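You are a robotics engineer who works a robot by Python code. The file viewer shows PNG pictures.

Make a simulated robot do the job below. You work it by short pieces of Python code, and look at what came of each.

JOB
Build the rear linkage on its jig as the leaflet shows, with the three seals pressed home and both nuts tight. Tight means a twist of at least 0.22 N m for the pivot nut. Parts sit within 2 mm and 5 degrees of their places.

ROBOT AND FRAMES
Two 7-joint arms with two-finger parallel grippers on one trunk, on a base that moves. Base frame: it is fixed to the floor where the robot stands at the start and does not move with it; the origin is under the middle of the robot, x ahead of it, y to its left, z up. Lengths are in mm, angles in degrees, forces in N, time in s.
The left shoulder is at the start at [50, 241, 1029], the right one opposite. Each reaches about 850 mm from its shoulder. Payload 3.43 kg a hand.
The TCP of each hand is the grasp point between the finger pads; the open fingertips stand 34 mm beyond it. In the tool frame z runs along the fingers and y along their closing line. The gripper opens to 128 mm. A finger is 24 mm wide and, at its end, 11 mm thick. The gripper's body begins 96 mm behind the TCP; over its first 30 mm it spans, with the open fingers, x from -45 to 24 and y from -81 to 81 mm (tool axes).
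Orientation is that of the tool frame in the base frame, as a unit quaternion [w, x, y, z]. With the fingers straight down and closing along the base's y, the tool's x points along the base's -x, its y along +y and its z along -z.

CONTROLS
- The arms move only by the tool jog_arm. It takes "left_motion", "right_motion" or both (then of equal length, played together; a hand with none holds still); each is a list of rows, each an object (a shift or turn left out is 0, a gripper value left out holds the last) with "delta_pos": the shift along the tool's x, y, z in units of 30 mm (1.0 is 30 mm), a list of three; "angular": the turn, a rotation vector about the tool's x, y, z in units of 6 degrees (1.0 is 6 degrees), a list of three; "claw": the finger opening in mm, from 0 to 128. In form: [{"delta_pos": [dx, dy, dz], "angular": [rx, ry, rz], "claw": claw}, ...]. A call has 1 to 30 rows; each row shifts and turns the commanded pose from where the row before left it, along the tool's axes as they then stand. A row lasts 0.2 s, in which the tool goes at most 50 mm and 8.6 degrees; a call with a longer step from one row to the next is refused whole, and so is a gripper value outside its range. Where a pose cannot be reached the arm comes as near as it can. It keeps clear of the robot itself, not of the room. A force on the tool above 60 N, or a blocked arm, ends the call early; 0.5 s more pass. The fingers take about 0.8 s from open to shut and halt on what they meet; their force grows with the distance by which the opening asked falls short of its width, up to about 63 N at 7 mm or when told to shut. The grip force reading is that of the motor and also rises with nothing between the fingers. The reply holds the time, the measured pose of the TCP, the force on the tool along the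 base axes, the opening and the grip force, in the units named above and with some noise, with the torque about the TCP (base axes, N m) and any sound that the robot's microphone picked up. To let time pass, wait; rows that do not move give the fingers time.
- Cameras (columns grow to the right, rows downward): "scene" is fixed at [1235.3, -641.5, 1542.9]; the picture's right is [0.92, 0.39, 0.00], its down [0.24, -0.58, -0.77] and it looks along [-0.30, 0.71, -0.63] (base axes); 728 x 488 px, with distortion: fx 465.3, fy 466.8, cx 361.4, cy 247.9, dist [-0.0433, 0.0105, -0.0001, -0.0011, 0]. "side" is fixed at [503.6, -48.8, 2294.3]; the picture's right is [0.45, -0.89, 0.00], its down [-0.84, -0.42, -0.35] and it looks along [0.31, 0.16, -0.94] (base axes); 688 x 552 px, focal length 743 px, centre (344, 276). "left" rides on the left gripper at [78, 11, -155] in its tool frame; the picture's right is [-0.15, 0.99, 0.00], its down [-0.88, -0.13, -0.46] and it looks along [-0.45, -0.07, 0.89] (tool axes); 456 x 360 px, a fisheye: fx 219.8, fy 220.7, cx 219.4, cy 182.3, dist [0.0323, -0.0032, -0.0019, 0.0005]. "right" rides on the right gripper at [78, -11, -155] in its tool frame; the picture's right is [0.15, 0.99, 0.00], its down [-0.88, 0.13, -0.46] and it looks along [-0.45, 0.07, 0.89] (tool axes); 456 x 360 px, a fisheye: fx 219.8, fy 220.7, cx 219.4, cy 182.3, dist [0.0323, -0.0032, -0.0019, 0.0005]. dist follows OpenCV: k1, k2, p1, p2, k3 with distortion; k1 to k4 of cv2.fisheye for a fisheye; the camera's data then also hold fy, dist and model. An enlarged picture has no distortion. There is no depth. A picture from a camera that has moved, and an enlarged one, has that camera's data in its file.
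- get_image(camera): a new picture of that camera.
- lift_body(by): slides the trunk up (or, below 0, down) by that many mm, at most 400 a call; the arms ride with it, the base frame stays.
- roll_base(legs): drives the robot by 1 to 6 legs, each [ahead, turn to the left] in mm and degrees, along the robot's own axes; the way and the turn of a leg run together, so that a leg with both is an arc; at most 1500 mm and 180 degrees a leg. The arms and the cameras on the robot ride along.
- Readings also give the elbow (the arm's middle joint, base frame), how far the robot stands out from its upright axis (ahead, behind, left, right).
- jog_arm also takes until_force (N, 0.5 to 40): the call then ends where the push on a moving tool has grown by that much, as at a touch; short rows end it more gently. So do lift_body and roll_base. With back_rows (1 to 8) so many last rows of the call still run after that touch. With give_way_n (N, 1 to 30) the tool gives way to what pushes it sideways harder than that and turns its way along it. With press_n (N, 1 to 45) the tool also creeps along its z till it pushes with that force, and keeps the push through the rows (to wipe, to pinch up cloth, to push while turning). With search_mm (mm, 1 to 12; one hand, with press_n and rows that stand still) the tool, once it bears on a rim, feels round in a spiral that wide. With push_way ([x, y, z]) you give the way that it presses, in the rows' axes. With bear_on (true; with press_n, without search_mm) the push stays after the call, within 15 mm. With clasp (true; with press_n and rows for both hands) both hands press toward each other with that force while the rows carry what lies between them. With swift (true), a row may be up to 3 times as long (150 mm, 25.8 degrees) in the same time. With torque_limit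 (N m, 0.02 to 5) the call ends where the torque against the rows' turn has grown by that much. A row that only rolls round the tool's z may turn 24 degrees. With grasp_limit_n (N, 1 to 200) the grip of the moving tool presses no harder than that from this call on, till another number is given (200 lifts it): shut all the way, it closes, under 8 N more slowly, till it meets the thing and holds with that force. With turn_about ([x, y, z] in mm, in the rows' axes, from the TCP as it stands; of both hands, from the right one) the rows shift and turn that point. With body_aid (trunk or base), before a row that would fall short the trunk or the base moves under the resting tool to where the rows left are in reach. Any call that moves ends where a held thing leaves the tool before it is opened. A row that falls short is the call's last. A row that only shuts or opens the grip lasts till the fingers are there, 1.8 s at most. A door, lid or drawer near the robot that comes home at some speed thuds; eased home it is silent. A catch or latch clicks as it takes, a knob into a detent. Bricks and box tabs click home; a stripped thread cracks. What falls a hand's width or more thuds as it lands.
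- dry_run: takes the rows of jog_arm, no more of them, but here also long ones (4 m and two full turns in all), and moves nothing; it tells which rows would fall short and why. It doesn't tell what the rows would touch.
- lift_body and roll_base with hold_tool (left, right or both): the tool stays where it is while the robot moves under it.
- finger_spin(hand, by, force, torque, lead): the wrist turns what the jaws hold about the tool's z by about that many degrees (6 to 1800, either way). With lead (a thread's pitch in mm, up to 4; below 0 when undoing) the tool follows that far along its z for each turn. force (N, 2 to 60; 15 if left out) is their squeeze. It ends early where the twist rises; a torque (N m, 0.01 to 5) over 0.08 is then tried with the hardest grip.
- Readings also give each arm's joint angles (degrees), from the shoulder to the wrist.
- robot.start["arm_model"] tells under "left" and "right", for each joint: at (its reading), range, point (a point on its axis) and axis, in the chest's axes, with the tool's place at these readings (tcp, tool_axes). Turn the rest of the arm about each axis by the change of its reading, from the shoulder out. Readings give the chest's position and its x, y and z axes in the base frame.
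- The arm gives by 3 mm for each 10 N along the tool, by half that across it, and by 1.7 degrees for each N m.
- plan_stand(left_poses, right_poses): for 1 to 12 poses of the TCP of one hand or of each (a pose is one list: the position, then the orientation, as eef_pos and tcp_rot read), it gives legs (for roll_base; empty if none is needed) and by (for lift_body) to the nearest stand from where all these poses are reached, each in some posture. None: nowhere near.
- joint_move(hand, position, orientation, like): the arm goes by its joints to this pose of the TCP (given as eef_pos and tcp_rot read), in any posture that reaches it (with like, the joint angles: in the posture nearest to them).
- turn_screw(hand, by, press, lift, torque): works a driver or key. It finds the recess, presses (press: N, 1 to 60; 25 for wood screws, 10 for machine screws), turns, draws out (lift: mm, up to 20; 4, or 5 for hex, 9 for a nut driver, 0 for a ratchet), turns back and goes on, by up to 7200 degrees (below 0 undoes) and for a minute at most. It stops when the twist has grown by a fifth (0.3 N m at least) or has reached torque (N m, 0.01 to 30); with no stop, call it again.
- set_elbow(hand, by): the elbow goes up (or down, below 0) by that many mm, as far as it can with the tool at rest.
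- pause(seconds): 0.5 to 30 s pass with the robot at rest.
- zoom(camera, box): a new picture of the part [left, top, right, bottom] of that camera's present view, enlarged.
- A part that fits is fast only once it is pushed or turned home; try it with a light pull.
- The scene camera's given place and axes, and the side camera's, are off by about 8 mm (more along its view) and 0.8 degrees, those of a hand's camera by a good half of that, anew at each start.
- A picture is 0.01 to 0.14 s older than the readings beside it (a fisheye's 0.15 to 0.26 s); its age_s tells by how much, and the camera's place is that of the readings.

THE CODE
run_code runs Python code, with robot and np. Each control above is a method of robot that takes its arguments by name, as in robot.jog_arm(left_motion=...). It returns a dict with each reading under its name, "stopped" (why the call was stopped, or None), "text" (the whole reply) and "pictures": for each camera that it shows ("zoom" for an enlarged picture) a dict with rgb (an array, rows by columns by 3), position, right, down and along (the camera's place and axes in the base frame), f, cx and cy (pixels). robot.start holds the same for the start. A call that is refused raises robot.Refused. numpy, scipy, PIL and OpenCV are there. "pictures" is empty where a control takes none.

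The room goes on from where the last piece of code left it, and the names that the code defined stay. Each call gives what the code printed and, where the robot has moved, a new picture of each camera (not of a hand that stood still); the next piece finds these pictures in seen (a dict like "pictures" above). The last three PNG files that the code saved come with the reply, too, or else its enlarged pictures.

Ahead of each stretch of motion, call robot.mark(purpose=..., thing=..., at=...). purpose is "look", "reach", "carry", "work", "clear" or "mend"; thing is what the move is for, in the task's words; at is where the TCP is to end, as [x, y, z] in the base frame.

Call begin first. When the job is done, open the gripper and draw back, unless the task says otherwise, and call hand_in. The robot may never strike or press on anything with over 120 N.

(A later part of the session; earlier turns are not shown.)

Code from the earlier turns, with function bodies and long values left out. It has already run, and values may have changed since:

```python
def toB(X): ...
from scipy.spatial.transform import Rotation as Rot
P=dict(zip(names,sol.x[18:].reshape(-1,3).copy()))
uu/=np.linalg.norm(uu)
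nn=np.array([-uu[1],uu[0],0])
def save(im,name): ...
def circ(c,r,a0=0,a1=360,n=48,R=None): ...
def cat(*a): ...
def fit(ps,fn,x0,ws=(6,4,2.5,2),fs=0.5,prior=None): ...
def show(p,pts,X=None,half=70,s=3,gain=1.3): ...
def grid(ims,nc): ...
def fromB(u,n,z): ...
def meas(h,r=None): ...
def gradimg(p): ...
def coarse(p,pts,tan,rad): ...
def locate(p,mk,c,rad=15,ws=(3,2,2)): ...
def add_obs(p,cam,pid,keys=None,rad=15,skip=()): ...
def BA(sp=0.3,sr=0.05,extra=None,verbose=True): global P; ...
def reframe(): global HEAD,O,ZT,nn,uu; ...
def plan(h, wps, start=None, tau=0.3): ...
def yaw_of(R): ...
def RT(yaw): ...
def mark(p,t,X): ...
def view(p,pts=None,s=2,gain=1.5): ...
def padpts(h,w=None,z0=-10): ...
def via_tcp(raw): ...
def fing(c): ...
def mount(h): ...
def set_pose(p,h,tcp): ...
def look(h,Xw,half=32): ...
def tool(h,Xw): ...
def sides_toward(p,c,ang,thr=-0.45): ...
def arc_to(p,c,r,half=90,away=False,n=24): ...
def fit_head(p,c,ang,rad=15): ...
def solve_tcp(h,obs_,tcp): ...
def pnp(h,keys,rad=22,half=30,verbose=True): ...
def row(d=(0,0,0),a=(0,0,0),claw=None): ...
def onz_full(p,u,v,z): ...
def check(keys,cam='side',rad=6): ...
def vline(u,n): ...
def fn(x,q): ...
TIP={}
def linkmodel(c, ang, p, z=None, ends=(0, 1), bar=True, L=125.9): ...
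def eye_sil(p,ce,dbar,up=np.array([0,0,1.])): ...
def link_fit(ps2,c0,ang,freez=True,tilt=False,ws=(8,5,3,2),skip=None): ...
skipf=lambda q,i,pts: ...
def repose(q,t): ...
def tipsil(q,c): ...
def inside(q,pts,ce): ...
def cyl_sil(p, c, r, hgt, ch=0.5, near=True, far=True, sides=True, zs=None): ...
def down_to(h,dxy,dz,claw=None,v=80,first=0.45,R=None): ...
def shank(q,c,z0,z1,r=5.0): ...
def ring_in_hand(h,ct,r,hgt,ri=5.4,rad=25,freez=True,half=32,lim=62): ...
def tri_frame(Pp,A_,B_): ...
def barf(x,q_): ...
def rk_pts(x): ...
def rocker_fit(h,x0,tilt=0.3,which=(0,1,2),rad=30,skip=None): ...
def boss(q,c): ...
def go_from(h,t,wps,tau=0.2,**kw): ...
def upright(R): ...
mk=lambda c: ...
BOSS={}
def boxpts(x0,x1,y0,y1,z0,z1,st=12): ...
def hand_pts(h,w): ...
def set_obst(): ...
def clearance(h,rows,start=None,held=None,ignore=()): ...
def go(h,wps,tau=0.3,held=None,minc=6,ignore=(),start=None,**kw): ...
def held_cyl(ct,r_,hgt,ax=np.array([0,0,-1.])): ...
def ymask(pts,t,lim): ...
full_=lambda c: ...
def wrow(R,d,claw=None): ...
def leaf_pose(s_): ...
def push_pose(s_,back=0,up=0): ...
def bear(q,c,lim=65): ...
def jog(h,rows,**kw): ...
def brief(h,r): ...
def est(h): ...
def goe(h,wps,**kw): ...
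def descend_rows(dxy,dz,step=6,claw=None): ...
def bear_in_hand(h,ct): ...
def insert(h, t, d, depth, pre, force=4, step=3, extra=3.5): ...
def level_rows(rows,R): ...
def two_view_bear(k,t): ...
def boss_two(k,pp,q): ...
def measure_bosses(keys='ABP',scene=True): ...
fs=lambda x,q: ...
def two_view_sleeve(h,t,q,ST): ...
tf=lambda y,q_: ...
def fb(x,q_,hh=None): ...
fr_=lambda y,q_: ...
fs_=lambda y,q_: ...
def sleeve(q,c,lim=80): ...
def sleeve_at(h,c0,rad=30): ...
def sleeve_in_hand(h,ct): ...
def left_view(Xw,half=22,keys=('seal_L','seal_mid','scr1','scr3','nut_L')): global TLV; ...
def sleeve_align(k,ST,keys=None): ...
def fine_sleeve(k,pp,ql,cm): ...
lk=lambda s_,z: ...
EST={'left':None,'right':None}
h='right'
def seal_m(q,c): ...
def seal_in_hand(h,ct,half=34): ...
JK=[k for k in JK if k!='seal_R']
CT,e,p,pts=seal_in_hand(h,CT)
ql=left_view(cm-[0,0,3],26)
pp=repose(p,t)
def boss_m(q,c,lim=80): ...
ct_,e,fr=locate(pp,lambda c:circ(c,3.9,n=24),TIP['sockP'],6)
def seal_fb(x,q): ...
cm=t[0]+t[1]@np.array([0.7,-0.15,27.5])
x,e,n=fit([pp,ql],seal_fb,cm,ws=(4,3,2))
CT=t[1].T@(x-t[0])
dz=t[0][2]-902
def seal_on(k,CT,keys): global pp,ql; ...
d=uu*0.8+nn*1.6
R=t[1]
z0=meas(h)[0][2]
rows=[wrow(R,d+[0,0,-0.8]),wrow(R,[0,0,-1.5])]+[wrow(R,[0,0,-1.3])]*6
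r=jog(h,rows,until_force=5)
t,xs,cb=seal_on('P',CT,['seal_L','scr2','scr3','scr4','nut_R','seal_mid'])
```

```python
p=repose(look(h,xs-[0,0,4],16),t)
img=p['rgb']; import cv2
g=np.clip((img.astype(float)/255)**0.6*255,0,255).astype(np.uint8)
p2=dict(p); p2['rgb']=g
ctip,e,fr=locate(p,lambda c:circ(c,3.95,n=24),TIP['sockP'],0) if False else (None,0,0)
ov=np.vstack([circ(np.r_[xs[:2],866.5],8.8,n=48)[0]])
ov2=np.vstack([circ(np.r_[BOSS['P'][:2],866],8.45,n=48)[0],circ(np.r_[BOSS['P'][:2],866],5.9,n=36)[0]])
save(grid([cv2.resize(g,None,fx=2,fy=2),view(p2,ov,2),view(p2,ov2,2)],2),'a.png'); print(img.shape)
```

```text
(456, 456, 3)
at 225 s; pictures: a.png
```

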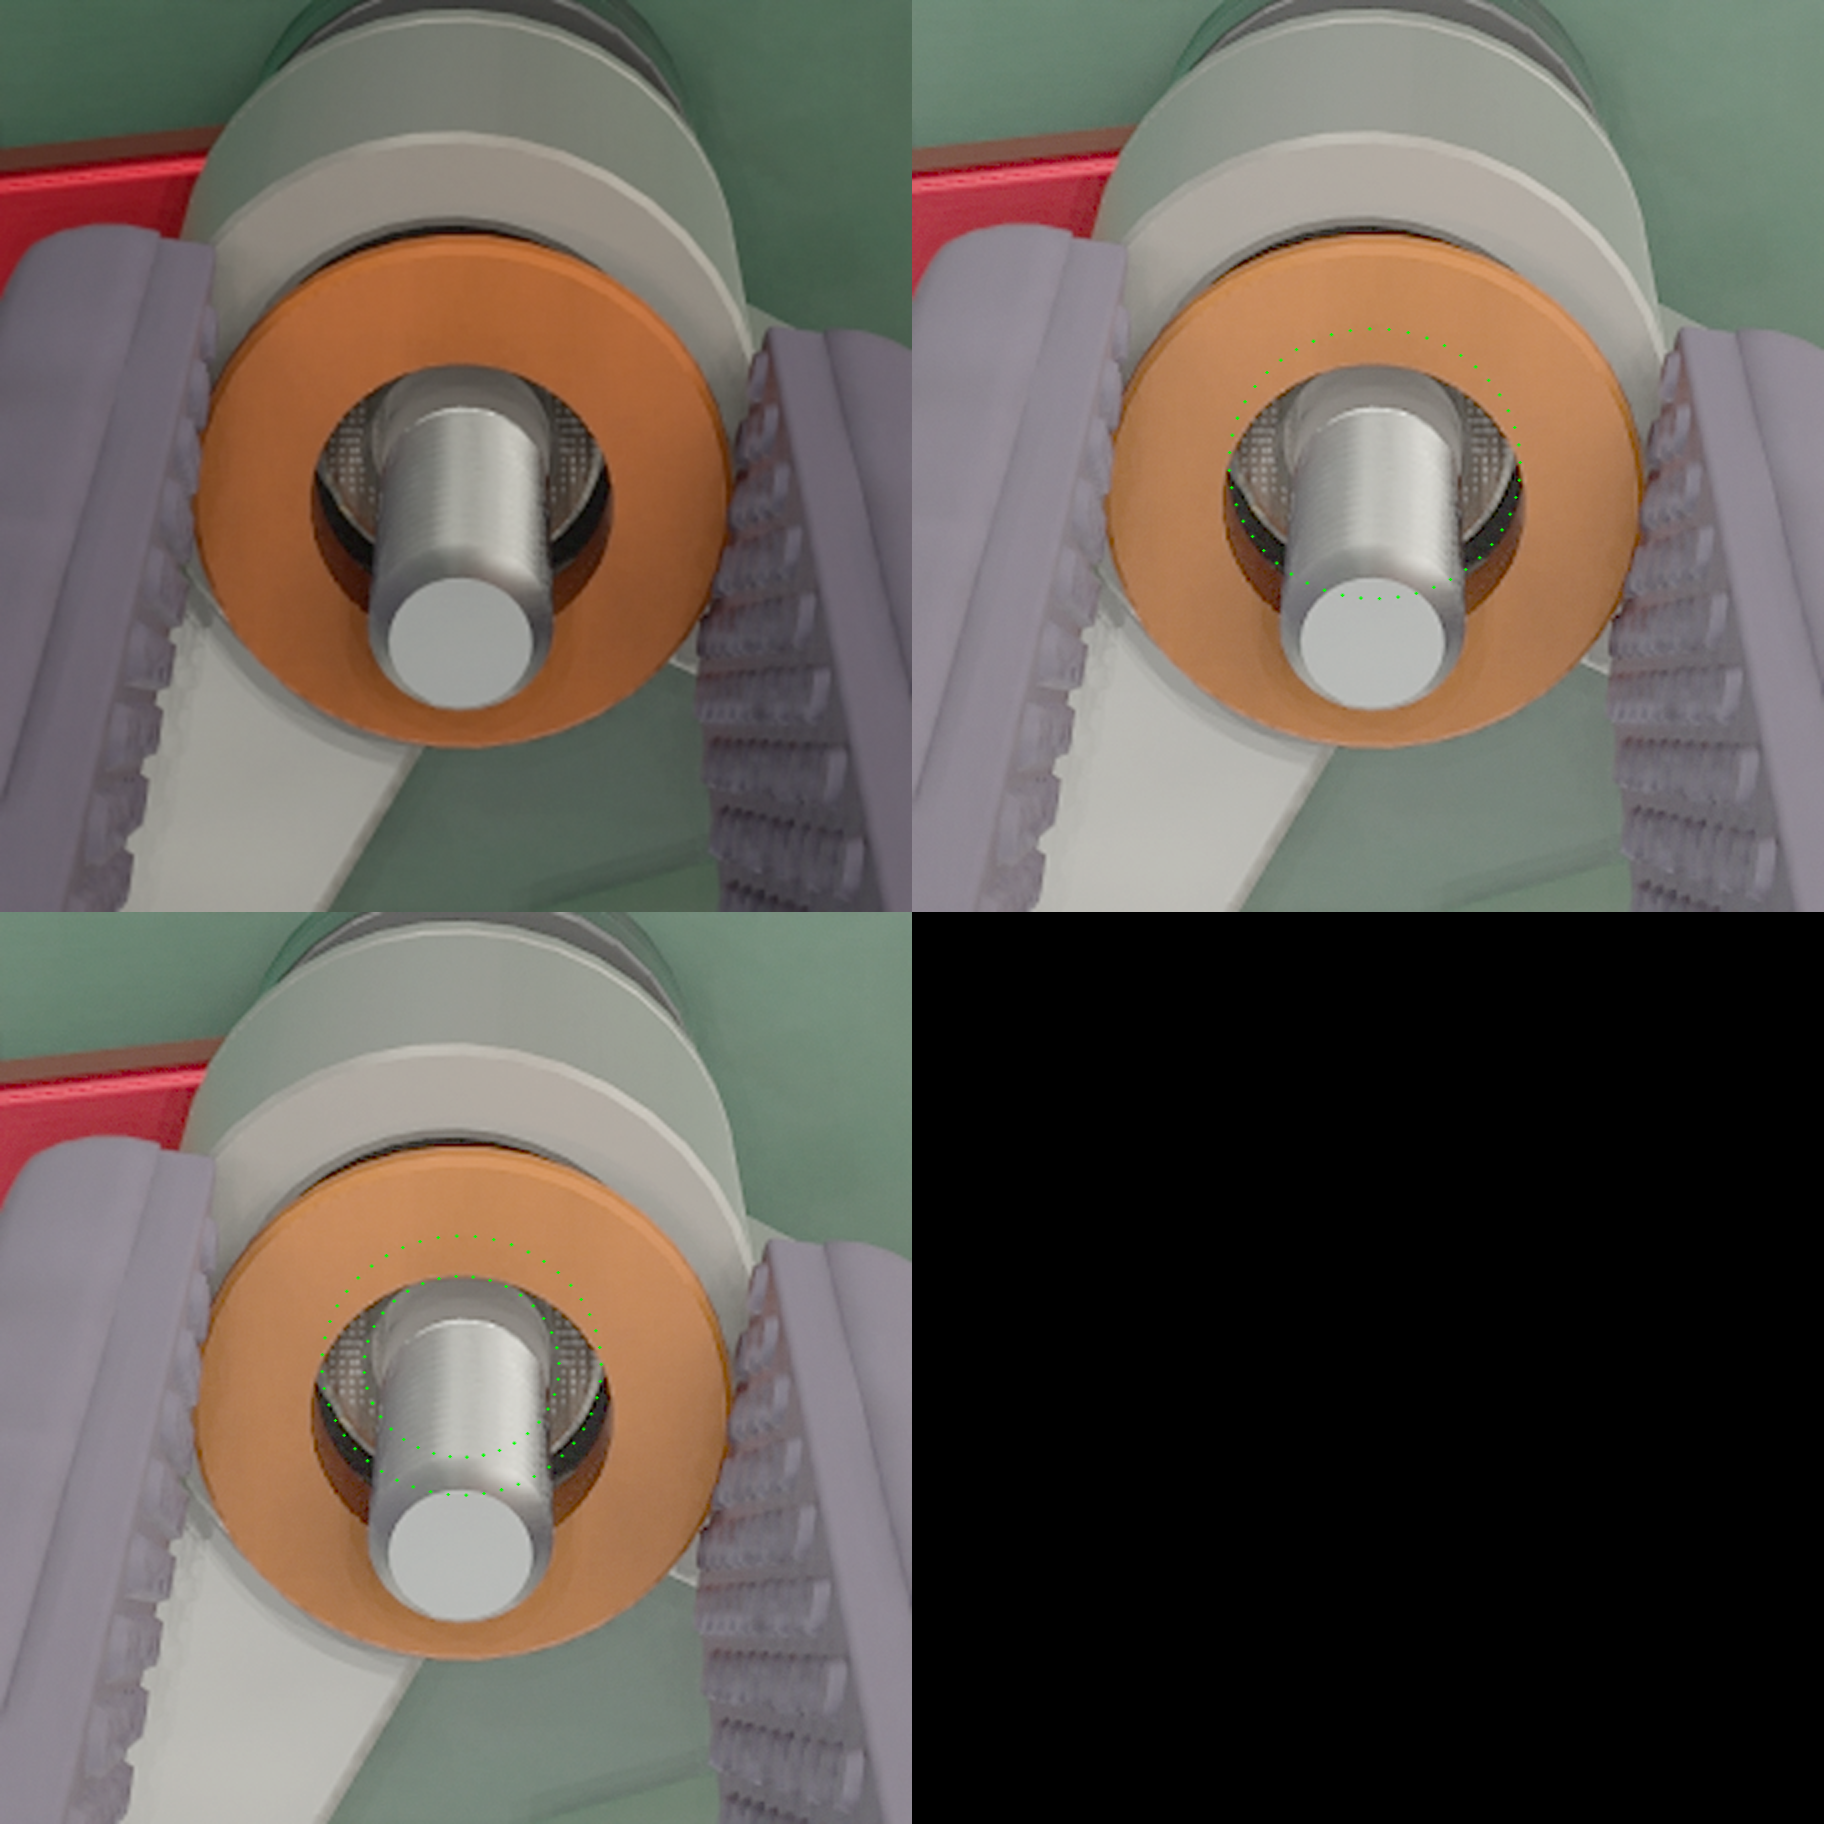

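```python
z0=meas(h)[0][2]
rows=[row((1.4,-0.05,-0.2)),row((0,0,0.5))]+[row((0,0,1.1))]*5
r=jog(h,rows,until_force=6); print('down',z0-meas(h)[0][2])
t,xs,cb=seal_on('P',CT,['seal_L','scr2','scr3','scr4','nut_R','seal_mid'])
```

```text
t 226.5 right B [-30.75 -32.5  899.2 ] yaw -14.8 z [0.31 0.18] F [0.6, -0.3, 4.2] T [0.03, 0.01, -0.01] w 30.8 g 29.9 q [ 107    0 -101   94  -73   78  -71] 
down 1.8999999999999773
pnp 4 [816.44  61.18 896.85] d [-0.56 -1.12 -2.35  0.05 -0.03 -0.05] sd [0.15 0.14 0.17 0.06 0.09 0.02] max px 0.5 z [  0.34   0.23 -57.3 ]
seal [-30.29 -34.34 869.71] 0.24 free [ 1.05 -0.16 26.66] boss seen [-29.75 -34.03 863.43] 0.49 known [-30.24 -32.88 863.43]
at 227 s; pictures: scene, right, side, a.png
```

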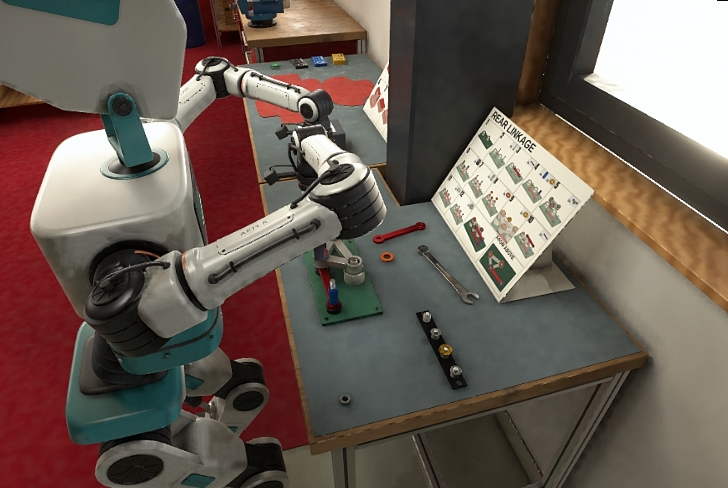

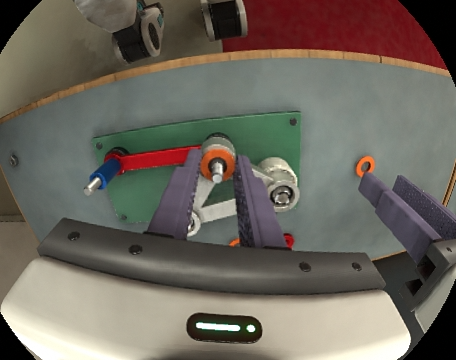

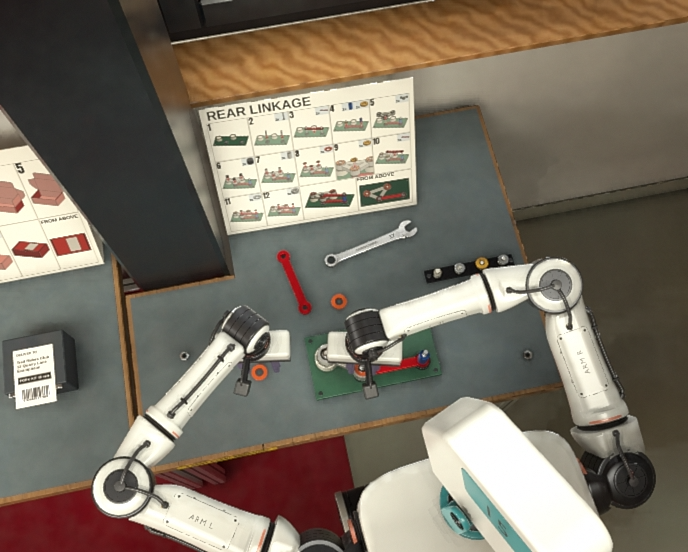

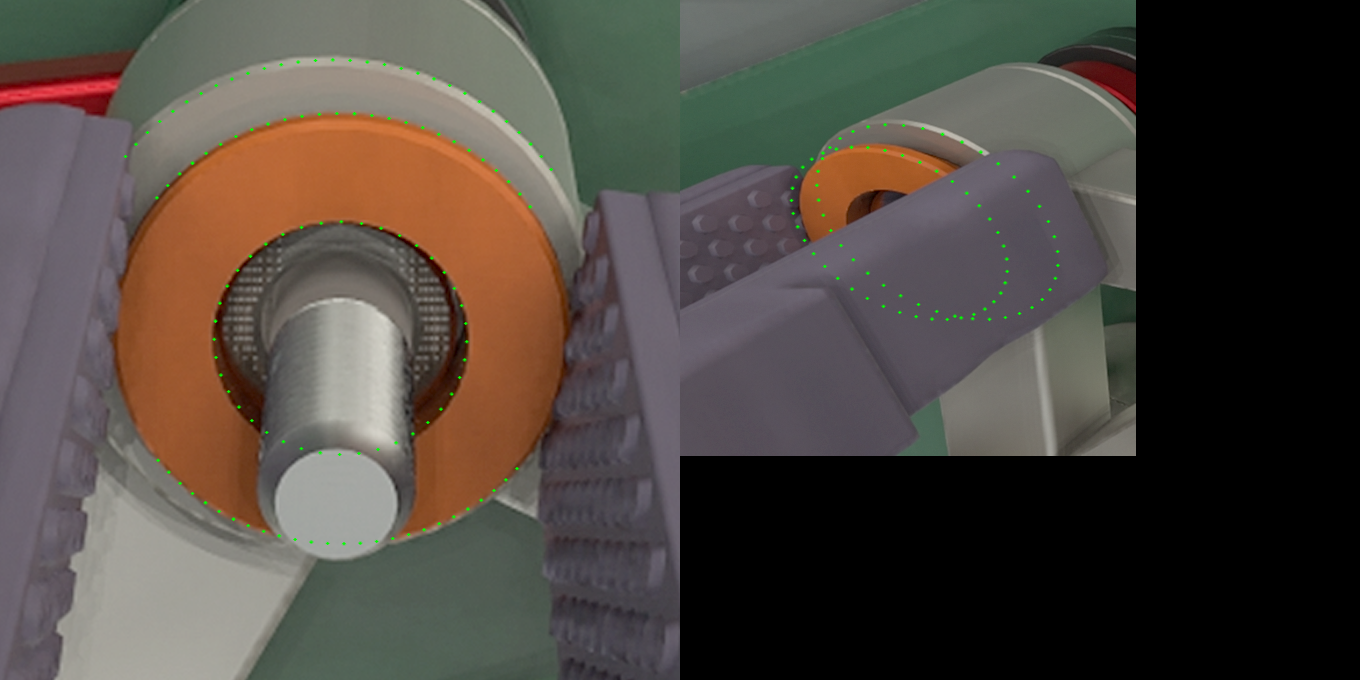

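```python
X,R=meas(h); mark('work','first orange seal',X+[0,0,2])
r=jog(h,[row(claw=37),row((0,0,-6.5)),row((0.6,0,-5))]+[row(claw=20)],grasp_limit_n=200)
def seal_state(k,keys=None,side=True):
    global pp,ql
    t,_=pnp(h,keys or JK); p=look(h,BOSS[k]+[0,0,3],30); pp=repose(p,t)
    ql=left_view(BOSS[k]+[0,0,4],20)
    save(grid([cv2.resize(pp['rgb'],None,fx=1.5,fy=1.5),cv2.resize(ql['rgb'],None,fx=1.5,fy=1.5)],2),'a.png')
    print('tcp',toB(t[0]))
    return t
KP=['seal_L','scr2','scr3','scr4','nut_R','seal_mid']
t=seal_state('P',KP)
```

```text
t 229.0 right B [-30.13 -31.72 906.6 ] yaw -14.9 z [0.31 0.18] F [0.4, 0.8, -0.2] T [-0.02, -0.01, -0.01] w 20.0 g 0.0 q [ 108    0 -100   93  -72   80  -71] 
pnp 4 [815.97  61.75 905.14] d [-2.03 -0.55 -1.46  0.04 -0.26  0.02] sd [0.33 0.14 0.2  0.07 0.14 0.03] max px 0.7 z [  0.57   0.22 -57.3 ]
tcp [-30.96 -33.65 905.14]
at 229 s; pictures: scene, right, side, a.png
```

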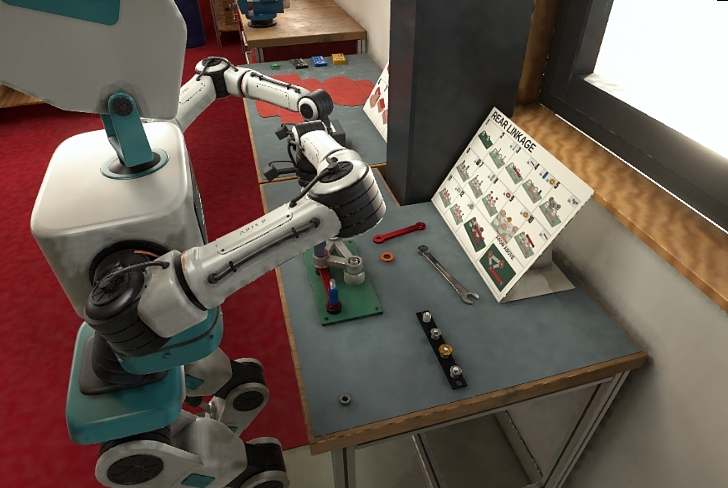

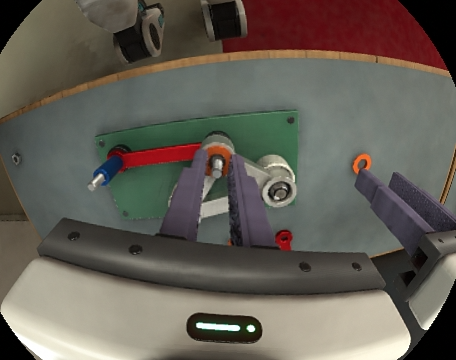

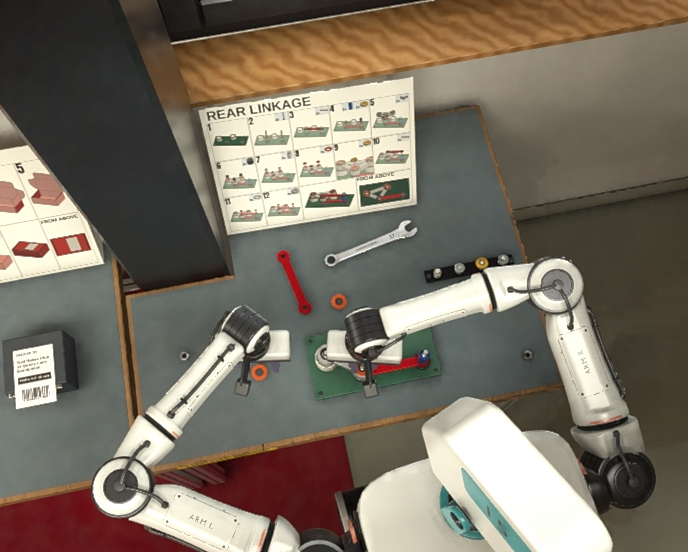

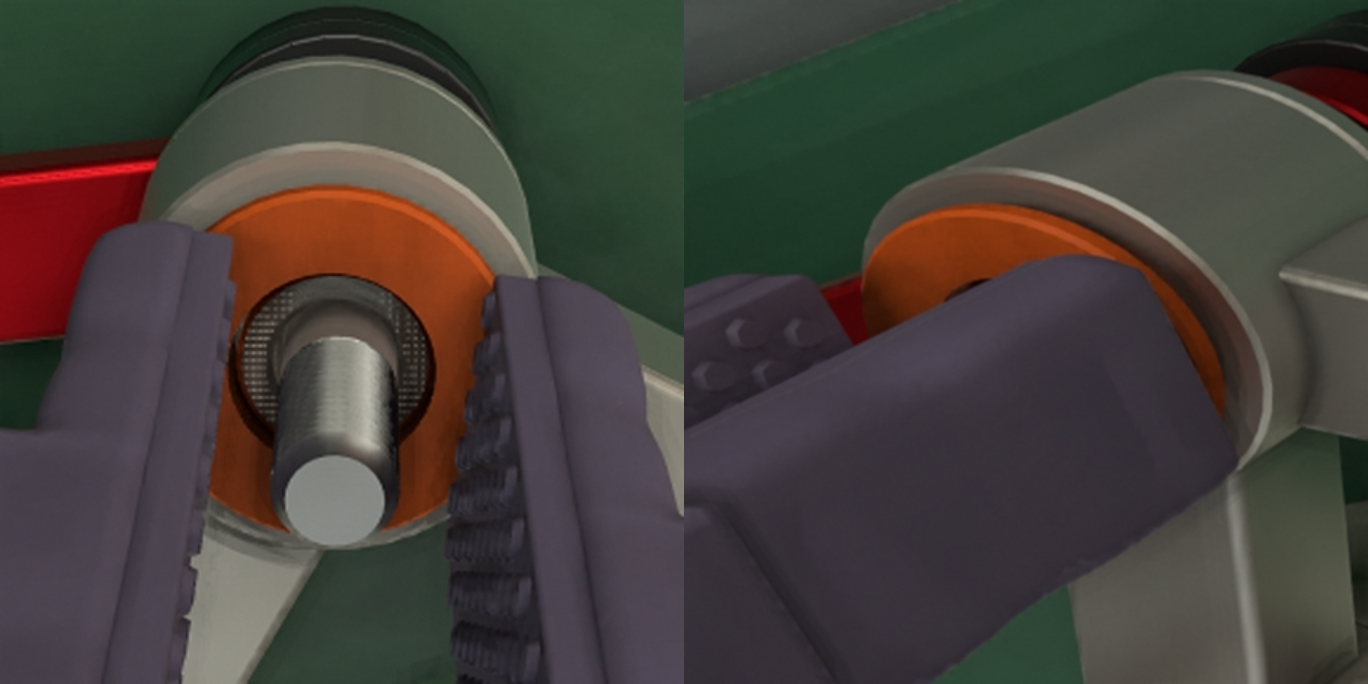

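```python
z0=meas(h)[0][2]
r=jog(h,[row((0,-0.5,1.5))]+[row()]*9,press_n=40); print(r['text'][:200]); print([l for l in r['text'].split('\n') if 'sound' in l.lower() or 'press' in l.lower() or 'click' in l.lower()]); print('down',z0-meas(h)[0][2])
t=seal_state('P',KP)
```

```text
t 231.2 right B [-31.73 -32.61 898.3 ] yaw -14.9 z [0.58 0.59] F [1.7, -7.1, 38.7] T [-0.18, -0.14, 0.01] w 19.7 g 0.1 q [ 107    0 -101   93  -74   79  -71] 
  > heard: snap
time: 231.2
left_eef_pos: [732.0, 238.8, 891.1]
left_tcp_rot: [0.0, -0.251, 0.968, 0.002]
left_wrist_force: [0.5, -0.2, 0.0]
left_mean force: [-0.03, 0.09, -0.17]
left_torque: [0.0, 0.0, -0.03]
left_w
[]
down 8.300000000000068
pnp 5 [815.5   61.36 897.23] d [-0.8  -1.64 -1.07  0.01 -0.23 -0.09] sd [0.17 0.15 0.11 0.06 0.09 0.02] max px 0.6 z [  0.81   0.6  -57.29]
tcp [-30.95 -34.25 897.23]
at 231 s; pictures: scene, right, side, a.png
```

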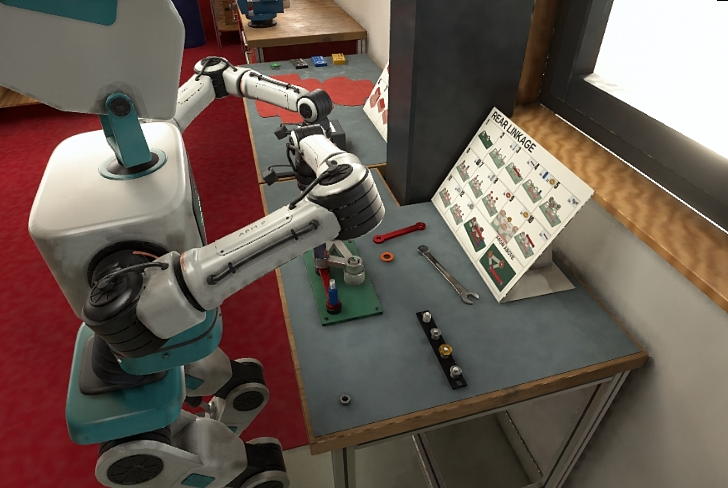

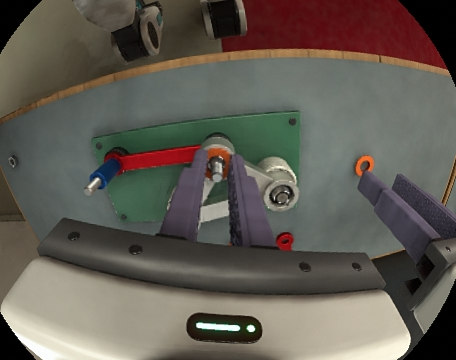

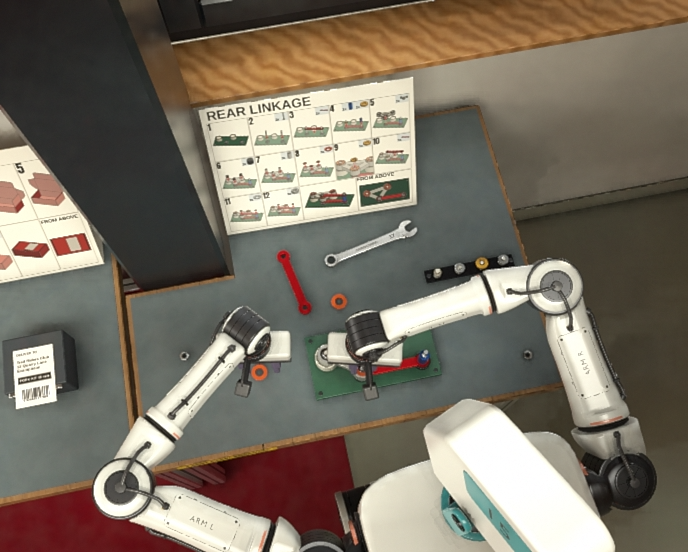

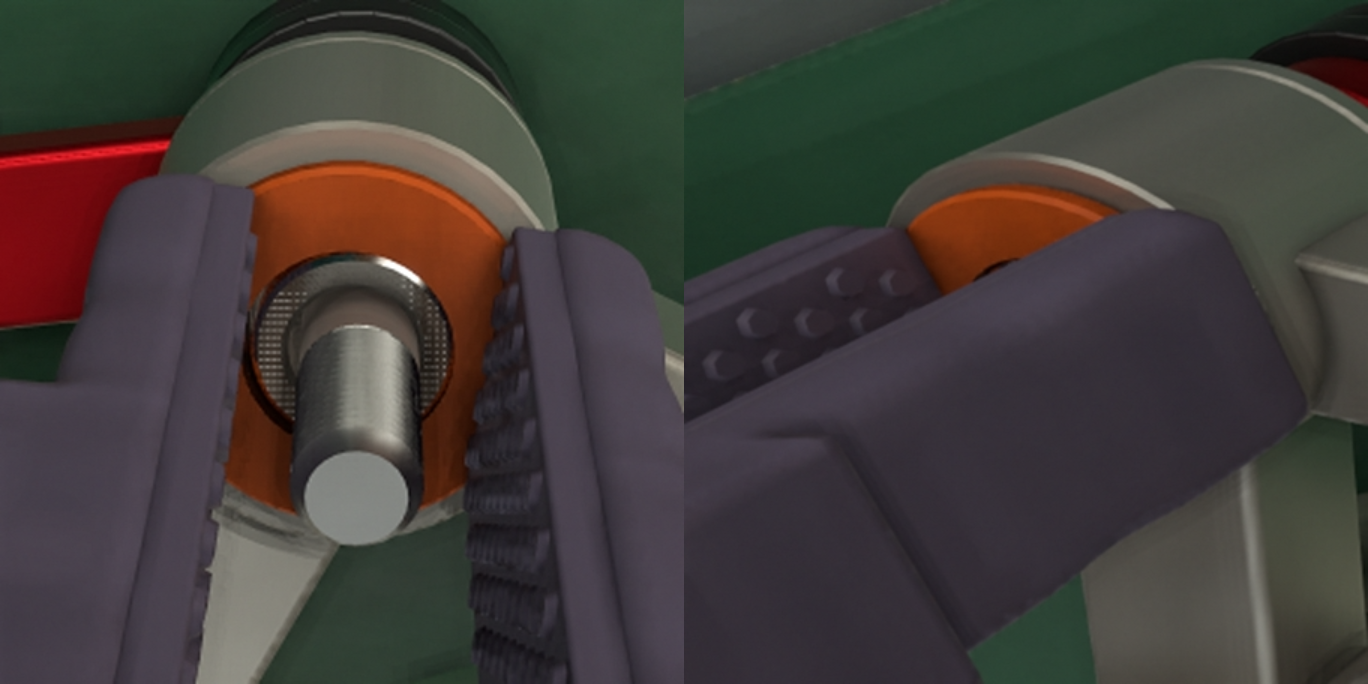

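```python
EST[h]=None; X,R=meas(h); R=upright(R) if callable(upright) else R
mark('clear','first orange seal',X+[0,0,45])
r=jog(h,[row((0,0,-10)),row((0,0,-16)),row((0,0,-16))]+[row((0,0,-10))])
EST[h]=None; X,R=meas(h)
X2=np.r_[P['seal_mid'][:2],853]; mark('reach','second orange seal',X2)
r=goe(h,[dict(X=fromB(-40,95,935),R=RT(-15),v=200,claw=38),dict(X=X2+[0,0,35],R=RT(-15),v=180,claw=46),dict(X=X2,R=RT(-15),v=90)],minc=5)
def seal_free(k):
    p=look(h,P[k],36); c,e,fr=locate(p,lambda c:seal_m(p,c),P[k],25); x,e2,n=fit(p,lambda x,q:seal_m(q,x),c,ws=(3,2,2))
    print('fixed z',tool(h,c),round(e,2),'free',tool(h,x),round(e2,2)); return tool(h,c),tool(h,x),view(p,seal_m(p,x)[0],1)
a,b,im=seal_free('seal_mid')
TLV=None; ql=left_view(BOSS['P']+[0,0,2],keys=('seal_L','scr1','scr3','nut_L','scr2'))
save(grid([im,view(ql,np.vstack([circ(BOSS['P']+[0,0,1.5],16.05,n=40)[0],circ(BOSS['P'],18.6,n=40)[0]]),1)],2),'a.png')
```

```text
t 233.2 right B [-30.7  -32.28 932.2 ] yaw -14.9 z [0.45 0.09] F [0.5, 0.3, 0.8] T [0.0, 0.0, 0.01] w 19.9 g 0.0 q [110   1 -98  92 -71  82 -72] 
clear {'bench': (19.6, 10), 'boltP': (6.8, 0), 'bossP': (34.7, 1)}
t 236.1 right B [-44.68 131.17 852.8 ] yaw -14.9 z [-0.56 -0.12] F [-0.2, -0.4, -0.3] T [0.02, 0.03, 0.0] w 45.9 g 0.0 q [  95  -11 -103   47  -77   83 -105] 
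fixed z [-1.88  0.04 46.88] 0.7 free [-0.63 -0.21 44.08] 0.16
pnp 4 [731.43 240.76 890.08] d [-1.27  0.46 -0.22 -0.05  0.21 -0.02] sd [0.13 0.15 0.1  0.07 0.09 0.02] max px 0.4 z [ -0.35   0.03 -57.3 ]
at 236 s; pictures: scene, right, side, a.png
```

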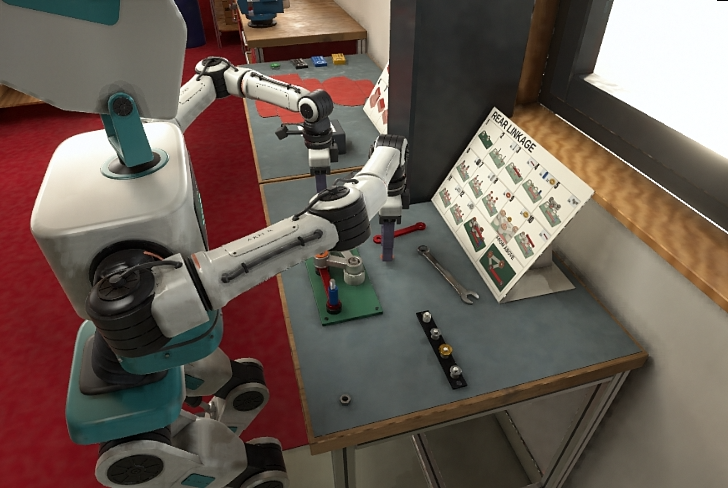

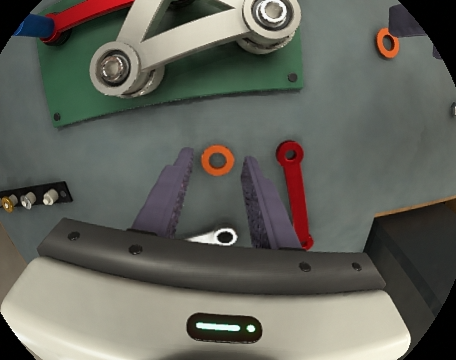

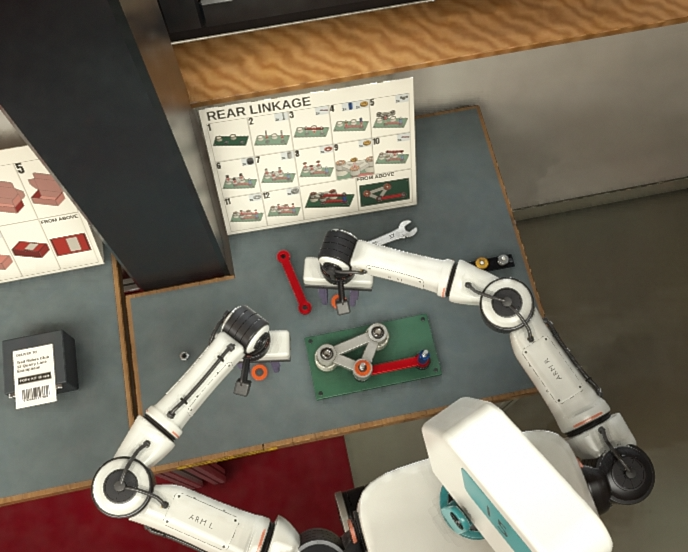

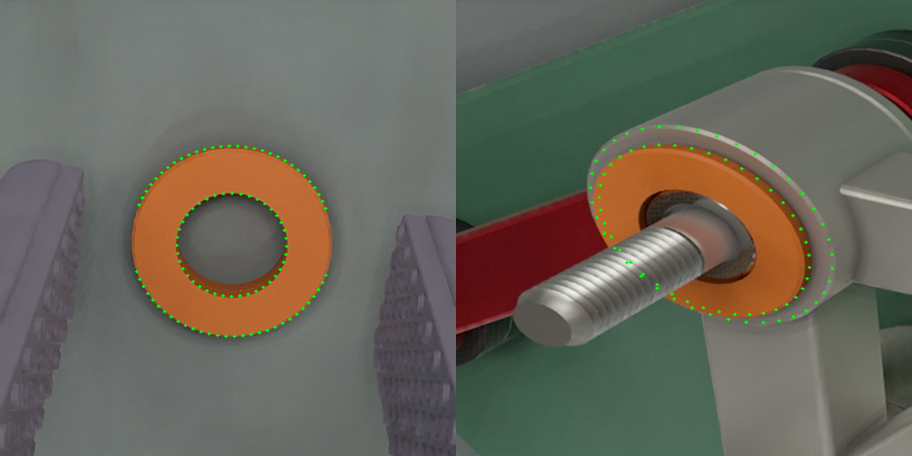

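```python
def seal_height(k,q,show_=True):
    y,e,n=fit(q,lambda y,q:cat(arc_to(q,np.r_[y[:2],863.45-0.55],19.0,100,False,40)),BOSS[k][:2],ws=(3,2,1.5))
    res=[]
    for z0 in (865,866,867,868):
        z,e2,n=fit(q,lambda z,q:cat(arc_to(q,np.r_[y,z[0]],8.8,110,False,24),arc_to(q,np.r_[y,z[0]-0.3],16.05,70,True,24)),np.array([z0],float),ws=(4,3,2)); res.append((round(e2,2),round(z[0],2),n))
    print(k,'boss',toB(np.r_[y,0])[:2],round(e,2),res); z=min(res)[1]
    return y,z
ql=left_view(BOSS['P']+[0,0,2],16); y,z=seal_height('P',ql)
ov=np.vstack([circ(np.r_[y,z],8.8,n=30)[0],circ(np.r_[y,z-0.3],16.05,n=40)[0],circ(np.r_[y,863.45-.55],19,n=40)[0]])
save(grid([show(ql,np.zeros((1,3))+ov[0],np.r_[y,z],150,3,1.5),show(ql,ov,np.r_[y,z],150,3,1.5)],2),'a.png')
```

```text
P boss [-29.69 -32.8 ] 0.17 [(0.45, np.float64(865.95), 47), (0.54, np.float64(865.99), 47), (0.7, np.float64(866.65), 23), (0.92, np.float64(867.9), 31)]
at 236 s; pictures: a.png
```

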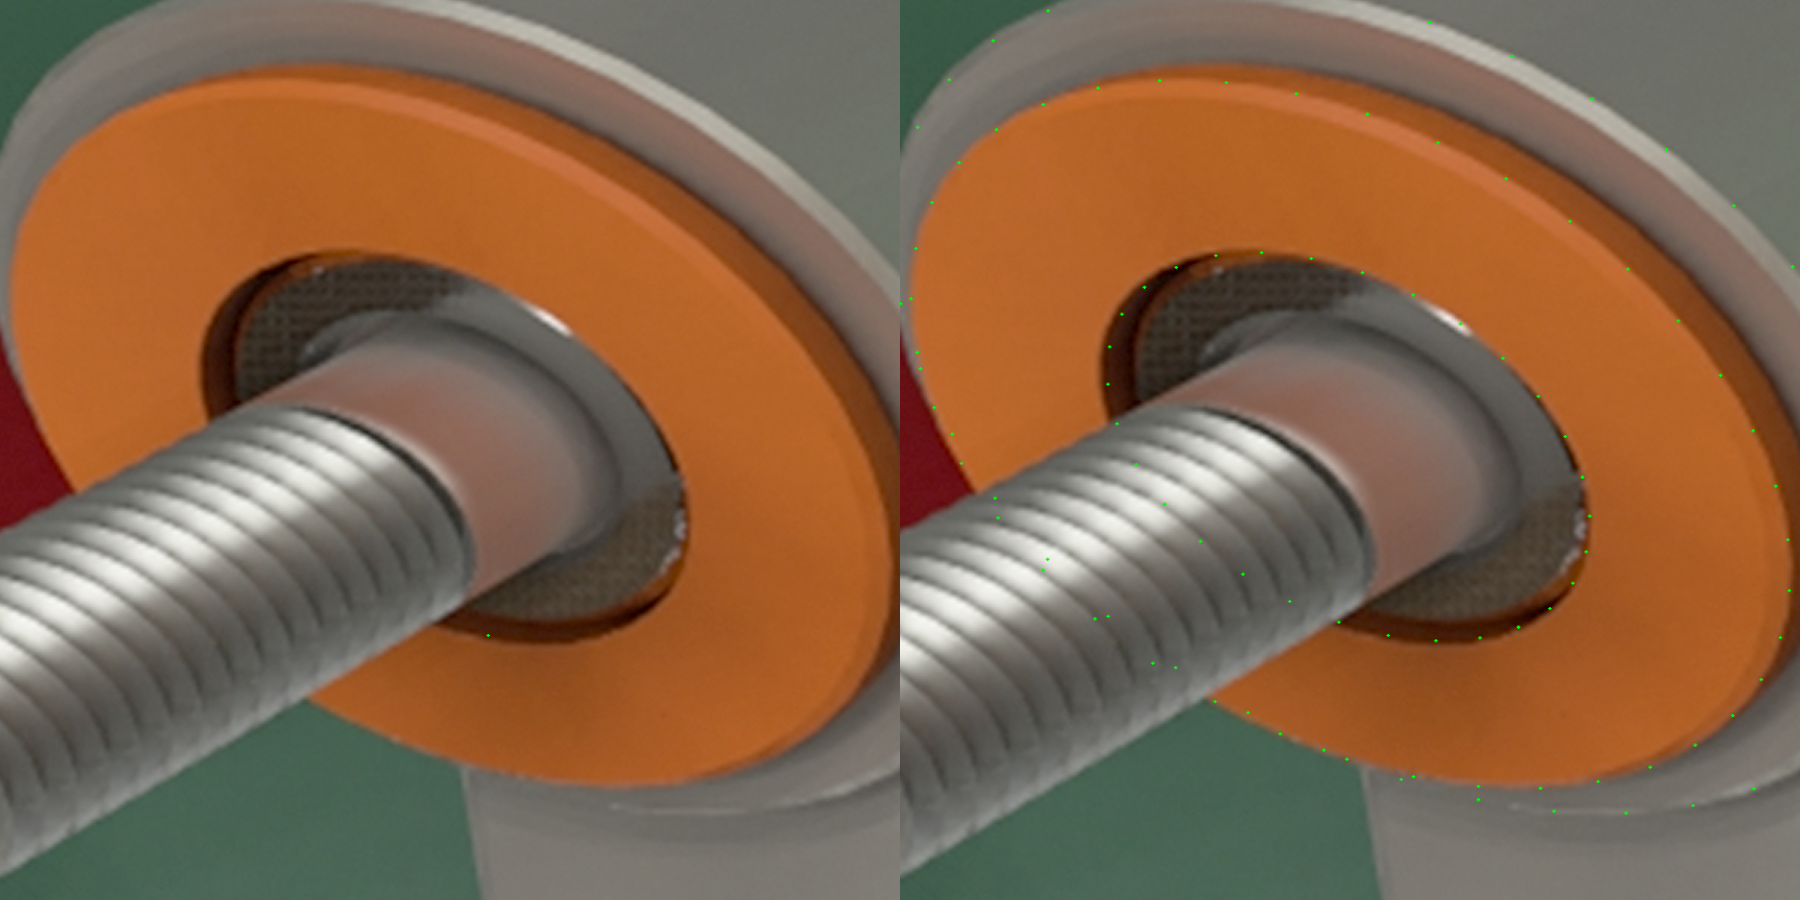

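```python
EST[h]=None; X,R=meas(h); off=(a+2*b)/3; dz=off[2]-30.2; print(off,dz)
mark('reach','second orange seal',X+R@np.r_[off[:2],dz])
r=jog(h,descend_rows((off[0]-0.0,off[1]),dz,claw=40)+[row(claw=0)],grasp_limit_n=30)
CT,e,p,pts=seal_in_hand(h,np.array([0,0,29.])); print(CT,e); save(view(p,pts,1),'a.png')
```

```text
[-1.05 -0.13 45.01] 14.814275047931826
t 238.3 right B [-44.15 131.52 838.6 ] yaw -14.9 z [-0.54 -0.23] F [0.3, -0.2, 0.1] T [-0.01, 0.0, 0.0] w 30.6 g 30.3 q [  93  -11 -104   46  -77   82 -105] 
[ 1.05 -0.11 29.74] 0.23307893639656255
at 238 s; pictures: scene, right, side, a.png
```

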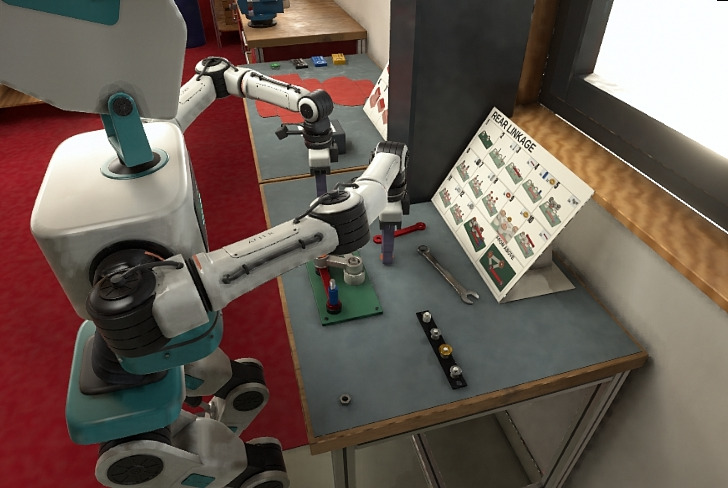

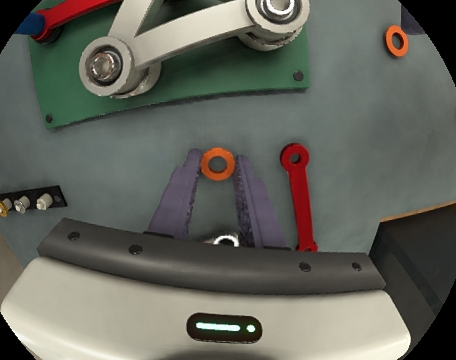

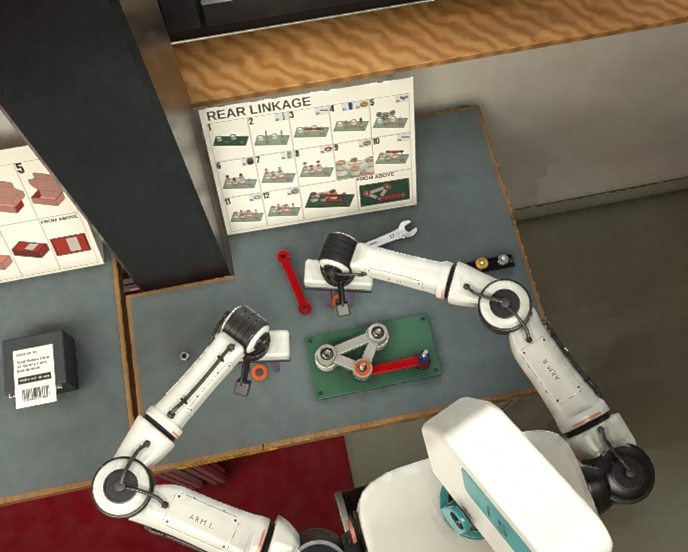

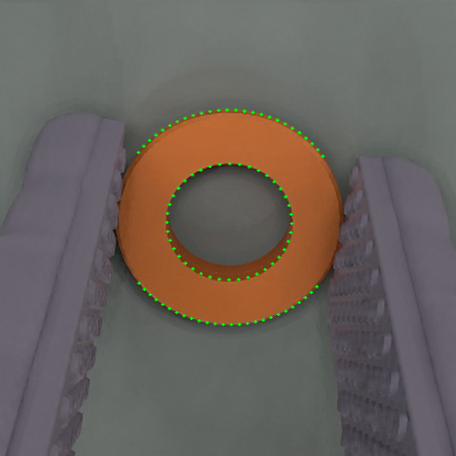

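```python
JK=[k for k in JK if k!='seal_mid']; CT=np.array([0.75,-0.1,30.4])
X,R=est(h); R2=RT(-15); X2=np.r_[BOSS['B'][:2],0]-R2@CT; X2[2]=908.5
mark('carry','second orange seal',np.r_[X2[:2],899])
r=goe(h,[dict(X=X+[0,0,55],R=R,v=140),dict(X=X2-uu*15+nn*28+[0,0,22],R=R2,v=170),dict(X=X2,R=R2,v=60)],held=held_cyl(CT,16,6),minc=3)
KB=['seal_L','scr1','scr2','scr3','scr4','nut_R']
t,xs,cb=seal_on('B',CT,KB)
```

```text
clear {'bench': (2.2, 0), 'bossB': (8.6, 11)}
t 240.7 right B [ 14.61  32.49 908.7 ] yaw -14.8 z [0.43 0.21] F [-0.1, -0.1, -0.9] T [-0.01, -0.03, 0.05] w 30.6 g 30.1 q [ 105    8 -101   89  -75   82  -82] 
pnp 6 [896.67  68.2  908.75] d [ 0.57  1.    0.05 -0.07 -0.01 -0.05] sd [0.2  0.16 0.11 0.06 0.09 0.02] max px 0.7 z [  0.43   0.13 -57.3 ]
seal [ 14.08  32.91 878.35] 0.5 free [ 1.55 -0.15 28.52] boss seen [ 14.91  31.84 863.47] 0.51 known [ 15.02  32.65 863.47]
at 241 s; pictures: scene, right, side, a.png
```

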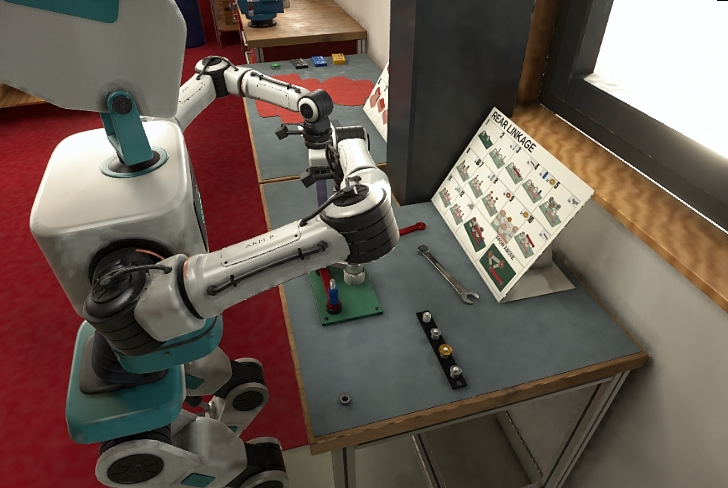

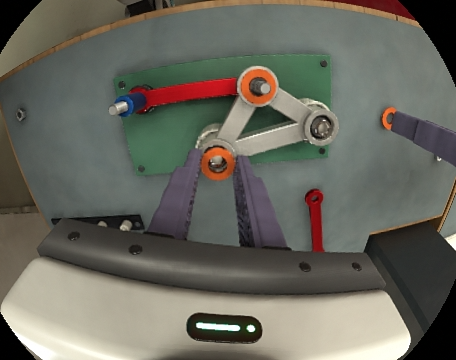

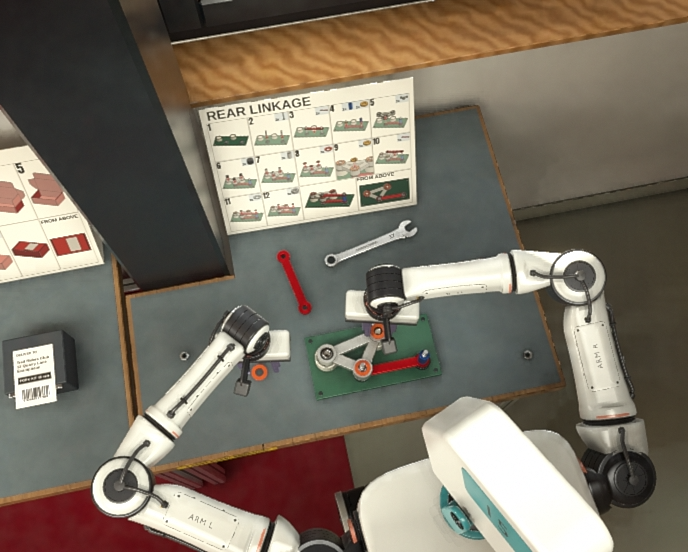

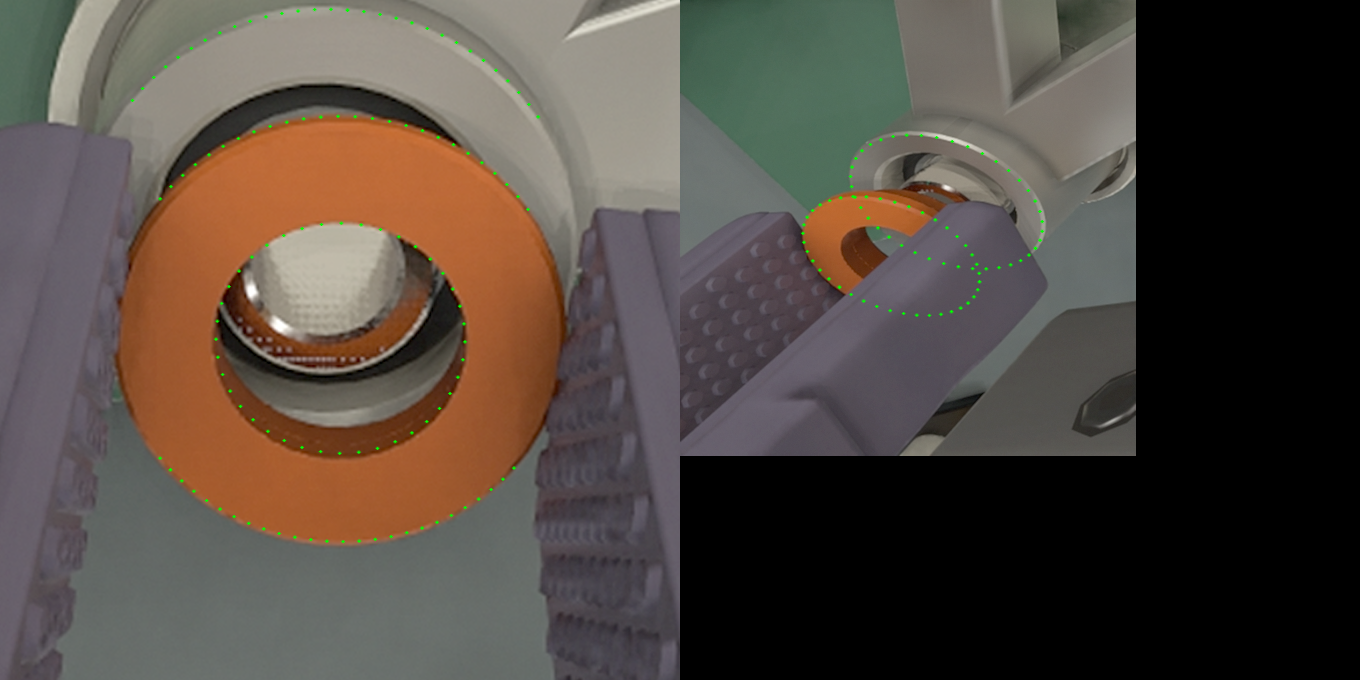

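```python
def seal_pose(k,t,xs,extra=None):
    Ry=t[1][:,1]
    def mk(x,q):
        Rt=Rot.from_rotvec(Ry*np.radians(x[3])).as_matrix(); c=x[:3]; nz=Rt[:,2]
        d=q['position']-c; a=np.degrees(np.arctan2(d[1],d[0]))
        if q is pp: return cat(circ(c-nz*0.3,16.05,a+125,a+235,26,Rt),circ(c-nz*1.9,16.05,a-55,a+55,26,Rt),circ(c,8.8,n=40,R=Rt))
        return extra(c,nz,a,Rt)
    ps=[pp]+([ql] if extra else [])
    x,e,n=fit(ps,mk,np.r_[xs,0],ws=(4,3,2),prior=lambda y:[y[3]/8,(y[2]-xs[2])/2])
    Rt=Rot.from_rotvec(Ry*np.radians(x[3])).as_matrix(); bot=x[:3]-Rt[:,2]*5.9
    s,e2,fr=locate(pp,lambda c:arc_to(pp,c,8.3,50,True,24),np.r_[BOSS[k][:2],865.4],5)
    cb,e3,fr=locate(pp,lambda c:arc_to(pp,c,13.2,45,False,24),np.r_[BOSS[k][:2],862.5],5)
    print('top',toB(x[:3]),'tilt',round(x[3],1),round(e,2),'tool',t[1].T@(x[:3]-t[0]),'\nbottom',toB(bot),'sleeve',toB(s),round(e2,2),'bore',toB(cb),round(e3,2))
    save(grid([show(q,np.vstack([mk(x,q)[0]]+([arc_to(pp,s,8.3,50,True,24)[0],arc_to(pp,cb,13.2,45,False,24)[0]] if q is pp else [])),x[:3],150,2,1.5) for q in ps],2),'a.png')
    return x,bot,s,cb
ex=lambda c,nz,a,Rt:cat(circ(c-nz*0.3,16.05,a+75,a+140,16,Rt),circ(c-nz*1.9,16.05,a+20,a+70,12,Rt),circ(c,8.8,a+30,a+150,20,Rt))
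x,bot,s,cb=seal_pose('B',t,xs,ex)
```

```text
top [ 14.1   32.84 878.89] tilt -1.0 0.25 tool [ 0.94 -0.08 29.85] 
bottom [ 14.13  32.94 873.  ] sleeve [ 15.43  32.73 865.4 ] 0.13 bore [ 15.42  32.26 862.5 ] 0.01
at 241 s; pictures: a.png
```

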